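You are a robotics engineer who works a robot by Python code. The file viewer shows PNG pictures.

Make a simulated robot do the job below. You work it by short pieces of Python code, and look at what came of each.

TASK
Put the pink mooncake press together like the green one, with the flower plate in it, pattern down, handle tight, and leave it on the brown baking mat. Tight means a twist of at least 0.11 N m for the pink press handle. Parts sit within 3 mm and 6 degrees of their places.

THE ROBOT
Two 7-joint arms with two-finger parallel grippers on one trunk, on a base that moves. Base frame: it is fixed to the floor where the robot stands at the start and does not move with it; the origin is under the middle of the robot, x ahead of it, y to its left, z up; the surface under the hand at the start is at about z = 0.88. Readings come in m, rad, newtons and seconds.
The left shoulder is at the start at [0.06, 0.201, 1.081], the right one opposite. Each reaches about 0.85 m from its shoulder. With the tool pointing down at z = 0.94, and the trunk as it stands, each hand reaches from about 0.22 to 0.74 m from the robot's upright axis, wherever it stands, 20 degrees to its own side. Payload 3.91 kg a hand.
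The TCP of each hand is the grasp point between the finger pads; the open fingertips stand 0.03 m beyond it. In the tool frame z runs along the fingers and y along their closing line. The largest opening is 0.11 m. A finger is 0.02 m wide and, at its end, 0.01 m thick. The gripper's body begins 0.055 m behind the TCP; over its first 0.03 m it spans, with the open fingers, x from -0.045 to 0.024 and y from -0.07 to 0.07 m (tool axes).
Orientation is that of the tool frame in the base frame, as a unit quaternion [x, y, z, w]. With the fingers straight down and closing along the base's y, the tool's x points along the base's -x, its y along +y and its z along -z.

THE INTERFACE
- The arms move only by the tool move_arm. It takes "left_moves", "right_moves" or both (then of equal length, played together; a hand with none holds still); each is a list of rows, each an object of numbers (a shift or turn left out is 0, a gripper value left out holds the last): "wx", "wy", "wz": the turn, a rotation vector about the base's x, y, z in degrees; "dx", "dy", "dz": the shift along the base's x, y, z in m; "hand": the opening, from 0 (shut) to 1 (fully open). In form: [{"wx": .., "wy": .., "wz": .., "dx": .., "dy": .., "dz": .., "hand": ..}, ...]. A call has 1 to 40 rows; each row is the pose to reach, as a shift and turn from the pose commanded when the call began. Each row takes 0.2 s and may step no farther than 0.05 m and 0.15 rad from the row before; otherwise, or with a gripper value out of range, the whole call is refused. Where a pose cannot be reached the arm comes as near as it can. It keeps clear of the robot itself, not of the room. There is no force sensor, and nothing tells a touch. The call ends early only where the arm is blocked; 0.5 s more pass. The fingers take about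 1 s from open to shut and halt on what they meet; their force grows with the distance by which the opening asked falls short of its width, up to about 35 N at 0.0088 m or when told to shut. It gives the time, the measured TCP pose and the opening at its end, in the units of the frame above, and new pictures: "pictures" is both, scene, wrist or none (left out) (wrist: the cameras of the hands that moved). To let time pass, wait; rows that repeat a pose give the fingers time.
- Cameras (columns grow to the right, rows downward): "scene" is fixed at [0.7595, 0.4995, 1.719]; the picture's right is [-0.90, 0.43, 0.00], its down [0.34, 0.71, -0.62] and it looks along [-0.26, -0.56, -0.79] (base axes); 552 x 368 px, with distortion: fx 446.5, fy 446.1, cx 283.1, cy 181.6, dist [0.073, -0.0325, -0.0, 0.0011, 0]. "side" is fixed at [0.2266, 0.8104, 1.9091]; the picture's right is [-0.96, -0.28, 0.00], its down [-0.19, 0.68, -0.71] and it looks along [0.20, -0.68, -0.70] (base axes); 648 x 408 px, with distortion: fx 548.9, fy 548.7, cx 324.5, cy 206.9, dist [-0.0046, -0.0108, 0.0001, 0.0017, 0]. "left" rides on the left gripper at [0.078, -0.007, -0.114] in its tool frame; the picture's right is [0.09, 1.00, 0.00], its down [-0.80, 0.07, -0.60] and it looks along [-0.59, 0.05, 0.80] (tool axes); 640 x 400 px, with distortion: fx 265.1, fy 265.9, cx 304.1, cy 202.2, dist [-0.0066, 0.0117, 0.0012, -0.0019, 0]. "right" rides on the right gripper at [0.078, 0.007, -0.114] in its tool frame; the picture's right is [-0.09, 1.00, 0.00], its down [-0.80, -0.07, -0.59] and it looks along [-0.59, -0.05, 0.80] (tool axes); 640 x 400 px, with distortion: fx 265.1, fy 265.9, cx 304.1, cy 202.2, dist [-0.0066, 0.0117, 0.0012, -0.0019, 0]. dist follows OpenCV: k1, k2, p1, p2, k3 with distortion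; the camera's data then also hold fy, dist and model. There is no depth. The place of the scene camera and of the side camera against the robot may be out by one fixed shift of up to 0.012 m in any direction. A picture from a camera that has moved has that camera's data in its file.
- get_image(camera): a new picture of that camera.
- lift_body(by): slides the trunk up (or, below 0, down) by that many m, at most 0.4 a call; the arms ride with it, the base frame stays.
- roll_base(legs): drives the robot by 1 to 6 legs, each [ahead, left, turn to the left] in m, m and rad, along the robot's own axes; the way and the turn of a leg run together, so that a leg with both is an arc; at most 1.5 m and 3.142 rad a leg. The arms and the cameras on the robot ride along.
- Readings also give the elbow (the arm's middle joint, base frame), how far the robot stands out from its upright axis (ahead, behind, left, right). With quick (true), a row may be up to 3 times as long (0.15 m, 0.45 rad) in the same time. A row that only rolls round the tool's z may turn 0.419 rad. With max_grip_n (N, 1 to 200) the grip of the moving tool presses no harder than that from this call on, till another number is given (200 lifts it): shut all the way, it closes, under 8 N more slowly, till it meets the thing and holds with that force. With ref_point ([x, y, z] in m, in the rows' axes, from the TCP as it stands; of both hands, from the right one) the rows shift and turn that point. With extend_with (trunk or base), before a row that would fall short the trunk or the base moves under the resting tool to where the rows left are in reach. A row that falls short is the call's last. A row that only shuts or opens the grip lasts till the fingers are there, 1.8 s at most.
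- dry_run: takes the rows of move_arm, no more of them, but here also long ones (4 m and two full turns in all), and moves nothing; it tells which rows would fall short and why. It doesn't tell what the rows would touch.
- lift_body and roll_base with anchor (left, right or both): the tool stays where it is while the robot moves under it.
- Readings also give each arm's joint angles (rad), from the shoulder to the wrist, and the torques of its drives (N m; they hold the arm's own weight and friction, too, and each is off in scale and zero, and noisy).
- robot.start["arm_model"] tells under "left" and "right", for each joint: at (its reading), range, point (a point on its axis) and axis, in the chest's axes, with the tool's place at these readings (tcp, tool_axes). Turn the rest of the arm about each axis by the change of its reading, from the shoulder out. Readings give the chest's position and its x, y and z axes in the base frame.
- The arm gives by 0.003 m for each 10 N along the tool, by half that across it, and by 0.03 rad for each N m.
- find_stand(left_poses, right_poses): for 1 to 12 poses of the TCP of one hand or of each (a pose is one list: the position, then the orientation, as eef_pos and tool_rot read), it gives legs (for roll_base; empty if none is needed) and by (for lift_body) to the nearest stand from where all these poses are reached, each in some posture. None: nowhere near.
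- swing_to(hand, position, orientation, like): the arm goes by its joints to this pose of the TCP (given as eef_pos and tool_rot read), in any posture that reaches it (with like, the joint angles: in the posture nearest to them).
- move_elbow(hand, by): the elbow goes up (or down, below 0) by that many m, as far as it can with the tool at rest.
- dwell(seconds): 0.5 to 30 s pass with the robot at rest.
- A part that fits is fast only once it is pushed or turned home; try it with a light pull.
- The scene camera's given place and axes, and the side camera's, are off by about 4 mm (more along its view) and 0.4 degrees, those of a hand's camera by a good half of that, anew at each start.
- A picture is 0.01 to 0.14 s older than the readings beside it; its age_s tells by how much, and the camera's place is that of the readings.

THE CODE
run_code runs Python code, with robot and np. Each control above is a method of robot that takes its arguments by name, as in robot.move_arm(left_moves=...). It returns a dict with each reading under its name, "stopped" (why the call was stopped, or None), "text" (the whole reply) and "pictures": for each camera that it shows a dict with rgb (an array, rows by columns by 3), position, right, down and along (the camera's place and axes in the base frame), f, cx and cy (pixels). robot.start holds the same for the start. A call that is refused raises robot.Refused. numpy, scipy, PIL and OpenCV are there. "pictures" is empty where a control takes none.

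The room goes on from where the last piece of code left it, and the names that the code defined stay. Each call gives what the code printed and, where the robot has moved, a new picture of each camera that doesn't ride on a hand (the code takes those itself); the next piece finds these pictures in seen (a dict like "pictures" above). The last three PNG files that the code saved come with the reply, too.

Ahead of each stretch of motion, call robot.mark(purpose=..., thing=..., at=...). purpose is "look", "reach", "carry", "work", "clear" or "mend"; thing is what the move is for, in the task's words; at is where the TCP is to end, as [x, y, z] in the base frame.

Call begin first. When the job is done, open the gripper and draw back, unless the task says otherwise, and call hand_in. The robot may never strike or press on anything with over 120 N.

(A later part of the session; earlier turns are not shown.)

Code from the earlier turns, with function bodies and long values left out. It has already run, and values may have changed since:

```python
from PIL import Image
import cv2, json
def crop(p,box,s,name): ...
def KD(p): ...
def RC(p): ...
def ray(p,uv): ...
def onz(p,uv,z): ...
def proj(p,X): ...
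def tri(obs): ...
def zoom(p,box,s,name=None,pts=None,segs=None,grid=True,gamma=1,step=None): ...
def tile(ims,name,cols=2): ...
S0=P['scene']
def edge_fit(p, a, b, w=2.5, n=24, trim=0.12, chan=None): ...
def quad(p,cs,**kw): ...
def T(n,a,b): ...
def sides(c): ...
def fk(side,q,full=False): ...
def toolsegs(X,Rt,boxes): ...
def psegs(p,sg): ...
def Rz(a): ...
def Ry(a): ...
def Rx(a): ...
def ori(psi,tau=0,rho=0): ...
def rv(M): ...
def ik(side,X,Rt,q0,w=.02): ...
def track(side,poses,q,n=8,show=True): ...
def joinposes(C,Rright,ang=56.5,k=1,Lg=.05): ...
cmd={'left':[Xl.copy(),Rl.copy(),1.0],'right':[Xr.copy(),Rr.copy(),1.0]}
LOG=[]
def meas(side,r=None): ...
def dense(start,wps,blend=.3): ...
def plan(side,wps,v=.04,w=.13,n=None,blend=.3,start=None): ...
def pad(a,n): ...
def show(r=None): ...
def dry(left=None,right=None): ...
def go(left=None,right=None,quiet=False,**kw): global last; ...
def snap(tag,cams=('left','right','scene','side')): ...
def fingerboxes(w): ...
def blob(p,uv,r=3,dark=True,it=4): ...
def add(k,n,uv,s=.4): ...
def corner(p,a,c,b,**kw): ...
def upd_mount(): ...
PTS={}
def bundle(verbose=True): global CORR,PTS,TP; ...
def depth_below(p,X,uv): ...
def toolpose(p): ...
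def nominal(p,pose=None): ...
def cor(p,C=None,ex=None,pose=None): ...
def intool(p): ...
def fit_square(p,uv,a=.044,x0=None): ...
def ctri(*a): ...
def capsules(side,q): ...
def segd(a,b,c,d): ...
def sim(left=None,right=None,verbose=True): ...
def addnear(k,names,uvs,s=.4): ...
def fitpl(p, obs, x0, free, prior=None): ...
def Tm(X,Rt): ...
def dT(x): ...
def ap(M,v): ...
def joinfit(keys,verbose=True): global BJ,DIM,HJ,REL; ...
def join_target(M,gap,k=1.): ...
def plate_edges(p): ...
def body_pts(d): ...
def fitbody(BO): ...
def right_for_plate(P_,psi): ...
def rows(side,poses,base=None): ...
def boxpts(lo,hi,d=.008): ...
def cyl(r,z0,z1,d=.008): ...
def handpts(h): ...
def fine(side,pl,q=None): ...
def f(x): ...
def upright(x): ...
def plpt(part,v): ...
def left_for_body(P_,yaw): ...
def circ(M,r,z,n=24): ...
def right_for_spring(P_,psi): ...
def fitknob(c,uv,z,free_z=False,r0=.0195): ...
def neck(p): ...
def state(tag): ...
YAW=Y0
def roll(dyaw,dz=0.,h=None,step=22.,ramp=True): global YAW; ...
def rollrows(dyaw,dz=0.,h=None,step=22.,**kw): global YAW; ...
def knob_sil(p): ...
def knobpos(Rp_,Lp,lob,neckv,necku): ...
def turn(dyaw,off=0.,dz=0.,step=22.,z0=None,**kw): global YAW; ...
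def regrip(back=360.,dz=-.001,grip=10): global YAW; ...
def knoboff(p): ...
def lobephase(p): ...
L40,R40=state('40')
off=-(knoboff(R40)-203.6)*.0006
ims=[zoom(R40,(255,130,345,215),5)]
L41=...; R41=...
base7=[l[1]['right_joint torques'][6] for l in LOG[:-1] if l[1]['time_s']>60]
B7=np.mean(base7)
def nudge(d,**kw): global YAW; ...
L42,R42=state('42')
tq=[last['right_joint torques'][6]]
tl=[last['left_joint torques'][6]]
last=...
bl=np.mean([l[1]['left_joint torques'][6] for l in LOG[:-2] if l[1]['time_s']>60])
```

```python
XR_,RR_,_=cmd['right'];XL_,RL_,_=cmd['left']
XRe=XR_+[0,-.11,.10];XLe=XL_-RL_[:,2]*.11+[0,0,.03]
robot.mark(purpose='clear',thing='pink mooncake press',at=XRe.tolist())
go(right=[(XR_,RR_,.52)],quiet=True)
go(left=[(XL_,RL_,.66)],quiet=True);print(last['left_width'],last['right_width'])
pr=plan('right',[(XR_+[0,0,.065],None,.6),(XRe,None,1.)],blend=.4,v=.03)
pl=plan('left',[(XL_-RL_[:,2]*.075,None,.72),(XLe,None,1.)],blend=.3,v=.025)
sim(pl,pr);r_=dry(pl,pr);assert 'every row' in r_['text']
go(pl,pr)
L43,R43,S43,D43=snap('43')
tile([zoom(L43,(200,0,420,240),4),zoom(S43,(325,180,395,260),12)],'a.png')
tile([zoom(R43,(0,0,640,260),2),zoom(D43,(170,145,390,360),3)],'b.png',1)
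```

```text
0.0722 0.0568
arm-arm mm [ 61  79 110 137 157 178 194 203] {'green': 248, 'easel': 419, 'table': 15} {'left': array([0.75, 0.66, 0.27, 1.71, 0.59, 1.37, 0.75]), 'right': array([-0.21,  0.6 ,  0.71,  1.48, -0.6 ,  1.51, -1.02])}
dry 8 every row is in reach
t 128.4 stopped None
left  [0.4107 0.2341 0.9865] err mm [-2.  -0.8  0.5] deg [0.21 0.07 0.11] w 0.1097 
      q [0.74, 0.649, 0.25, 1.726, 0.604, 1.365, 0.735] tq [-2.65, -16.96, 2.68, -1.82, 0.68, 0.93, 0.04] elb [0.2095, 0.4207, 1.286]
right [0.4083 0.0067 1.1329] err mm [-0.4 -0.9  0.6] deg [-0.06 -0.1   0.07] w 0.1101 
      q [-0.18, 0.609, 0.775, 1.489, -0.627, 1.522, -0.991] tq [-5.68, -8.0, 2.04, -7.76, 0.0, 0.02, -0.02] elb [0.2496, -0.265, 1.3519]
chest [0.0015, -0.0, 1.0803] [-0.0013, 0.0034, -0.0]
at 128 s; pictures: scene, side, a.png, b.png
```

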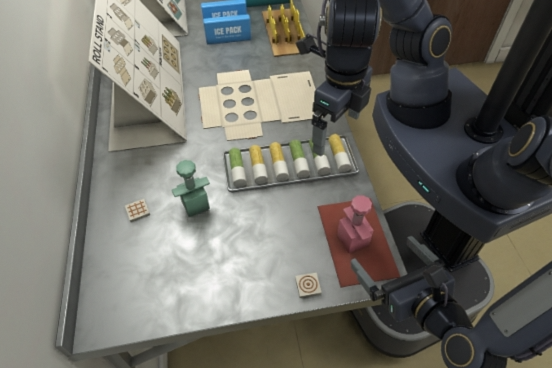

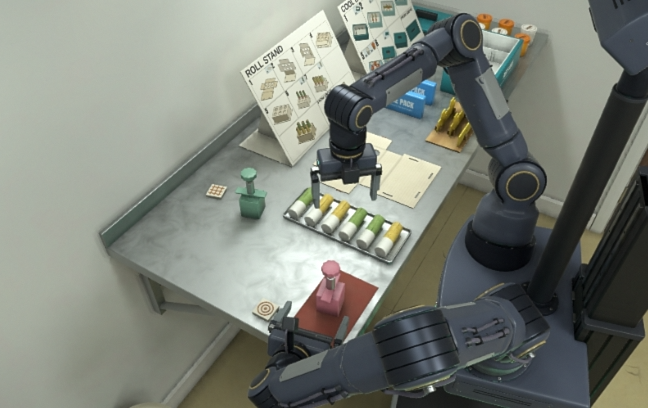

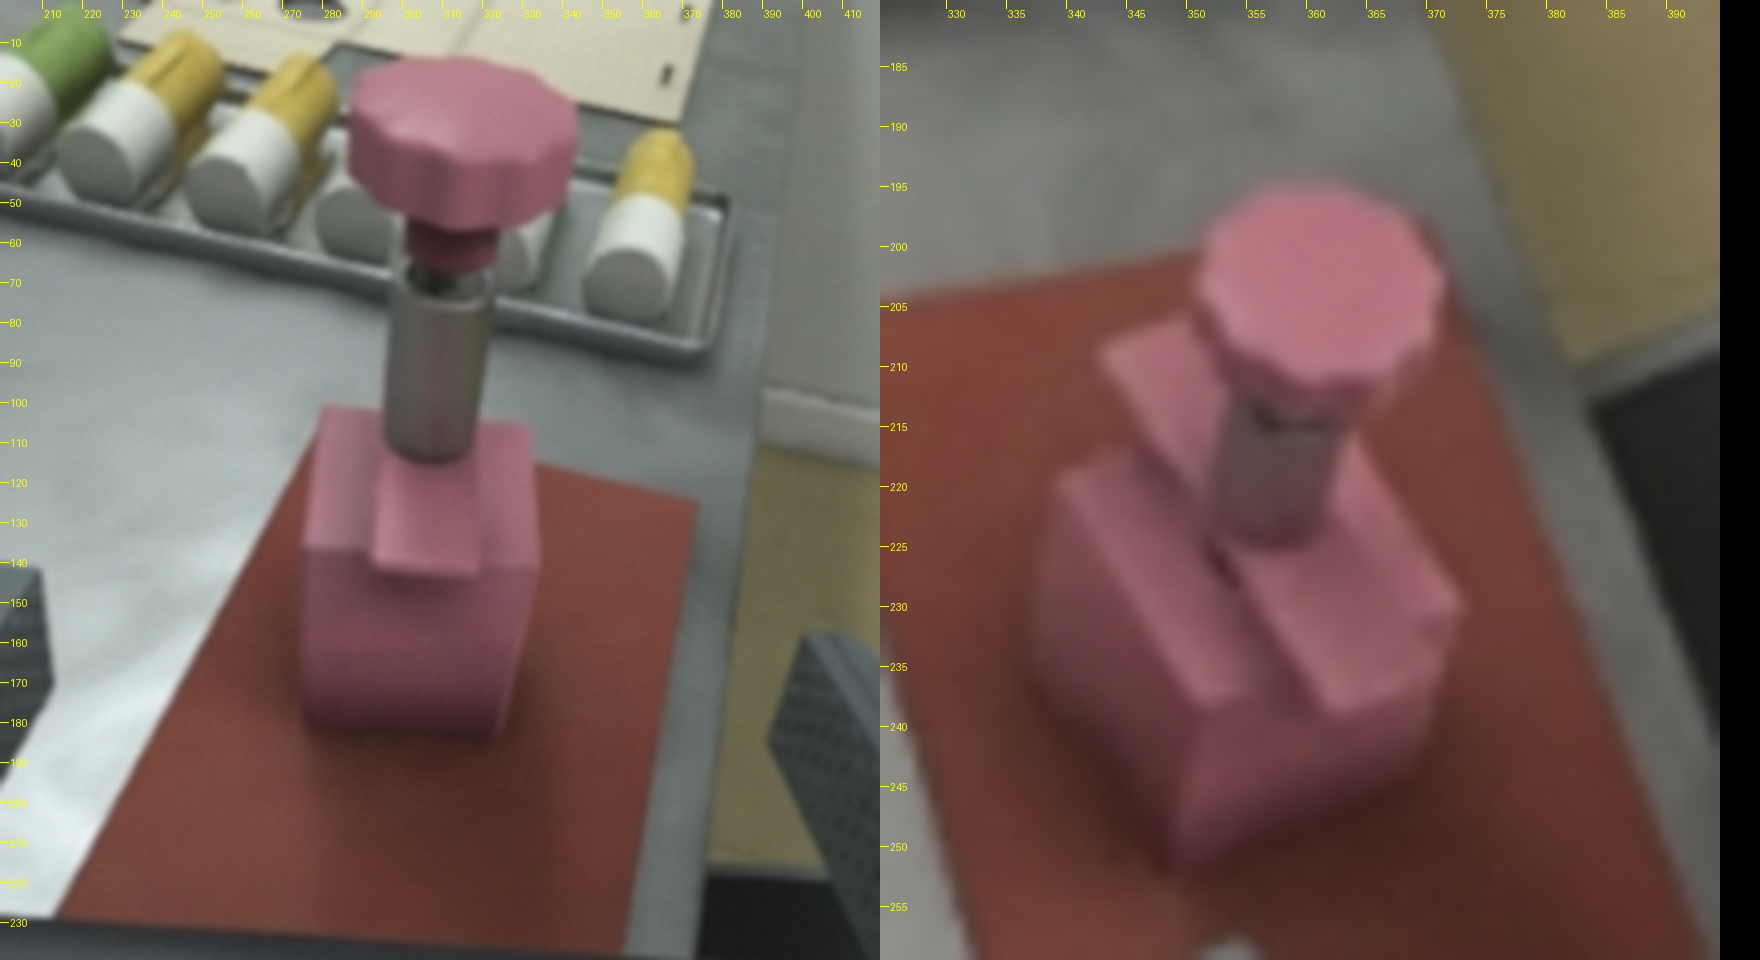

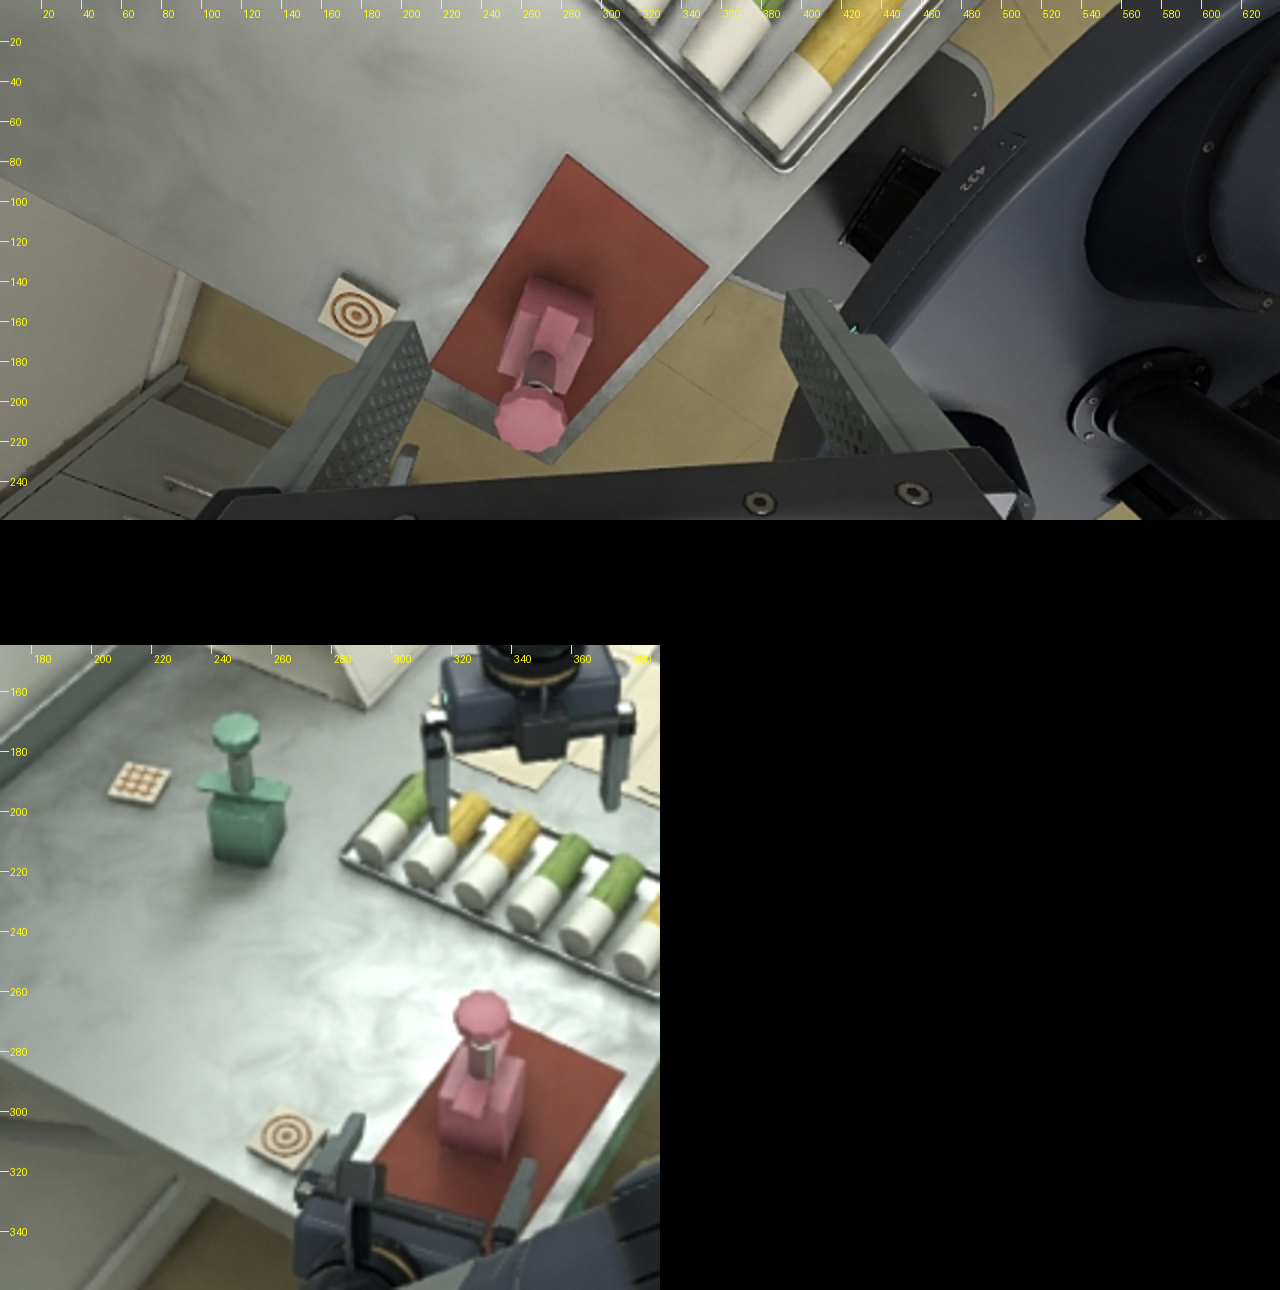

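```python
K=ctri((L43,(315.3,26.7)),(R43,(264.7,210.5)),(S43,(361.2,203)),(D43,(330.3,267.3)))
print('pink height',K[2]-.8834,'green height',PTS['gk'][2]-.8808,'knob off axis',K[:2]-[.4077,.1197])
def nrm(a): a=cv2.GaussianBlur(a.astype(np.float32),(3,3),0);return a/a.mean()
d=np.abs(nrm(S0['rgb'])-nrm(S43['rgb'])).max(2)
Image.fromarray(np.hstack([np.clip(d*400,0,255).astype(np.uint8)[...,None].repeat(3,2),S43['rgb']])).resize((1656,552)).save('a.png')
```

```text
[0.4072 0.1182 1.0167] [[-1.3, 1.4], [0.4, 1.0], [-0.4, -0.0], [0.4, -0.2]]
pink height 0.13327979569461879 green height 0.13449677513760339 knob off axis [-0.0005 -0.0015]
at 128 s; pictures: a.png
```

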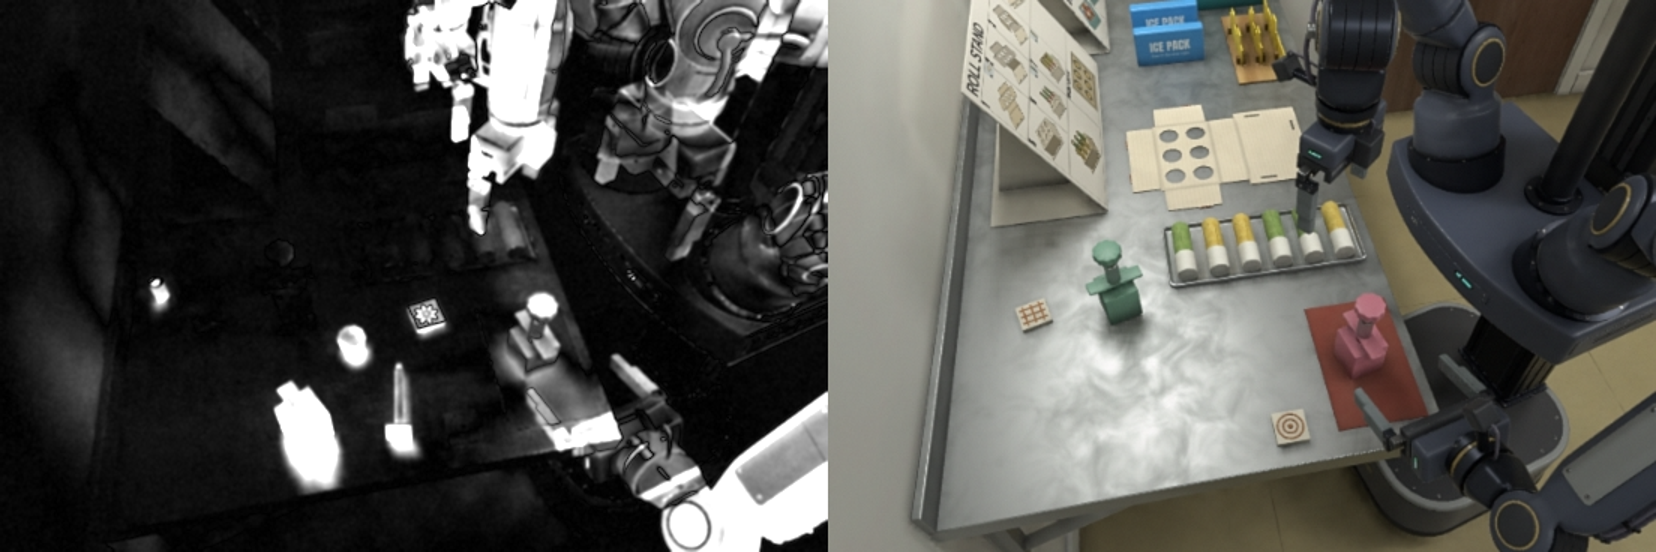

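Request:
hand_in()

```text
Handed in.
```

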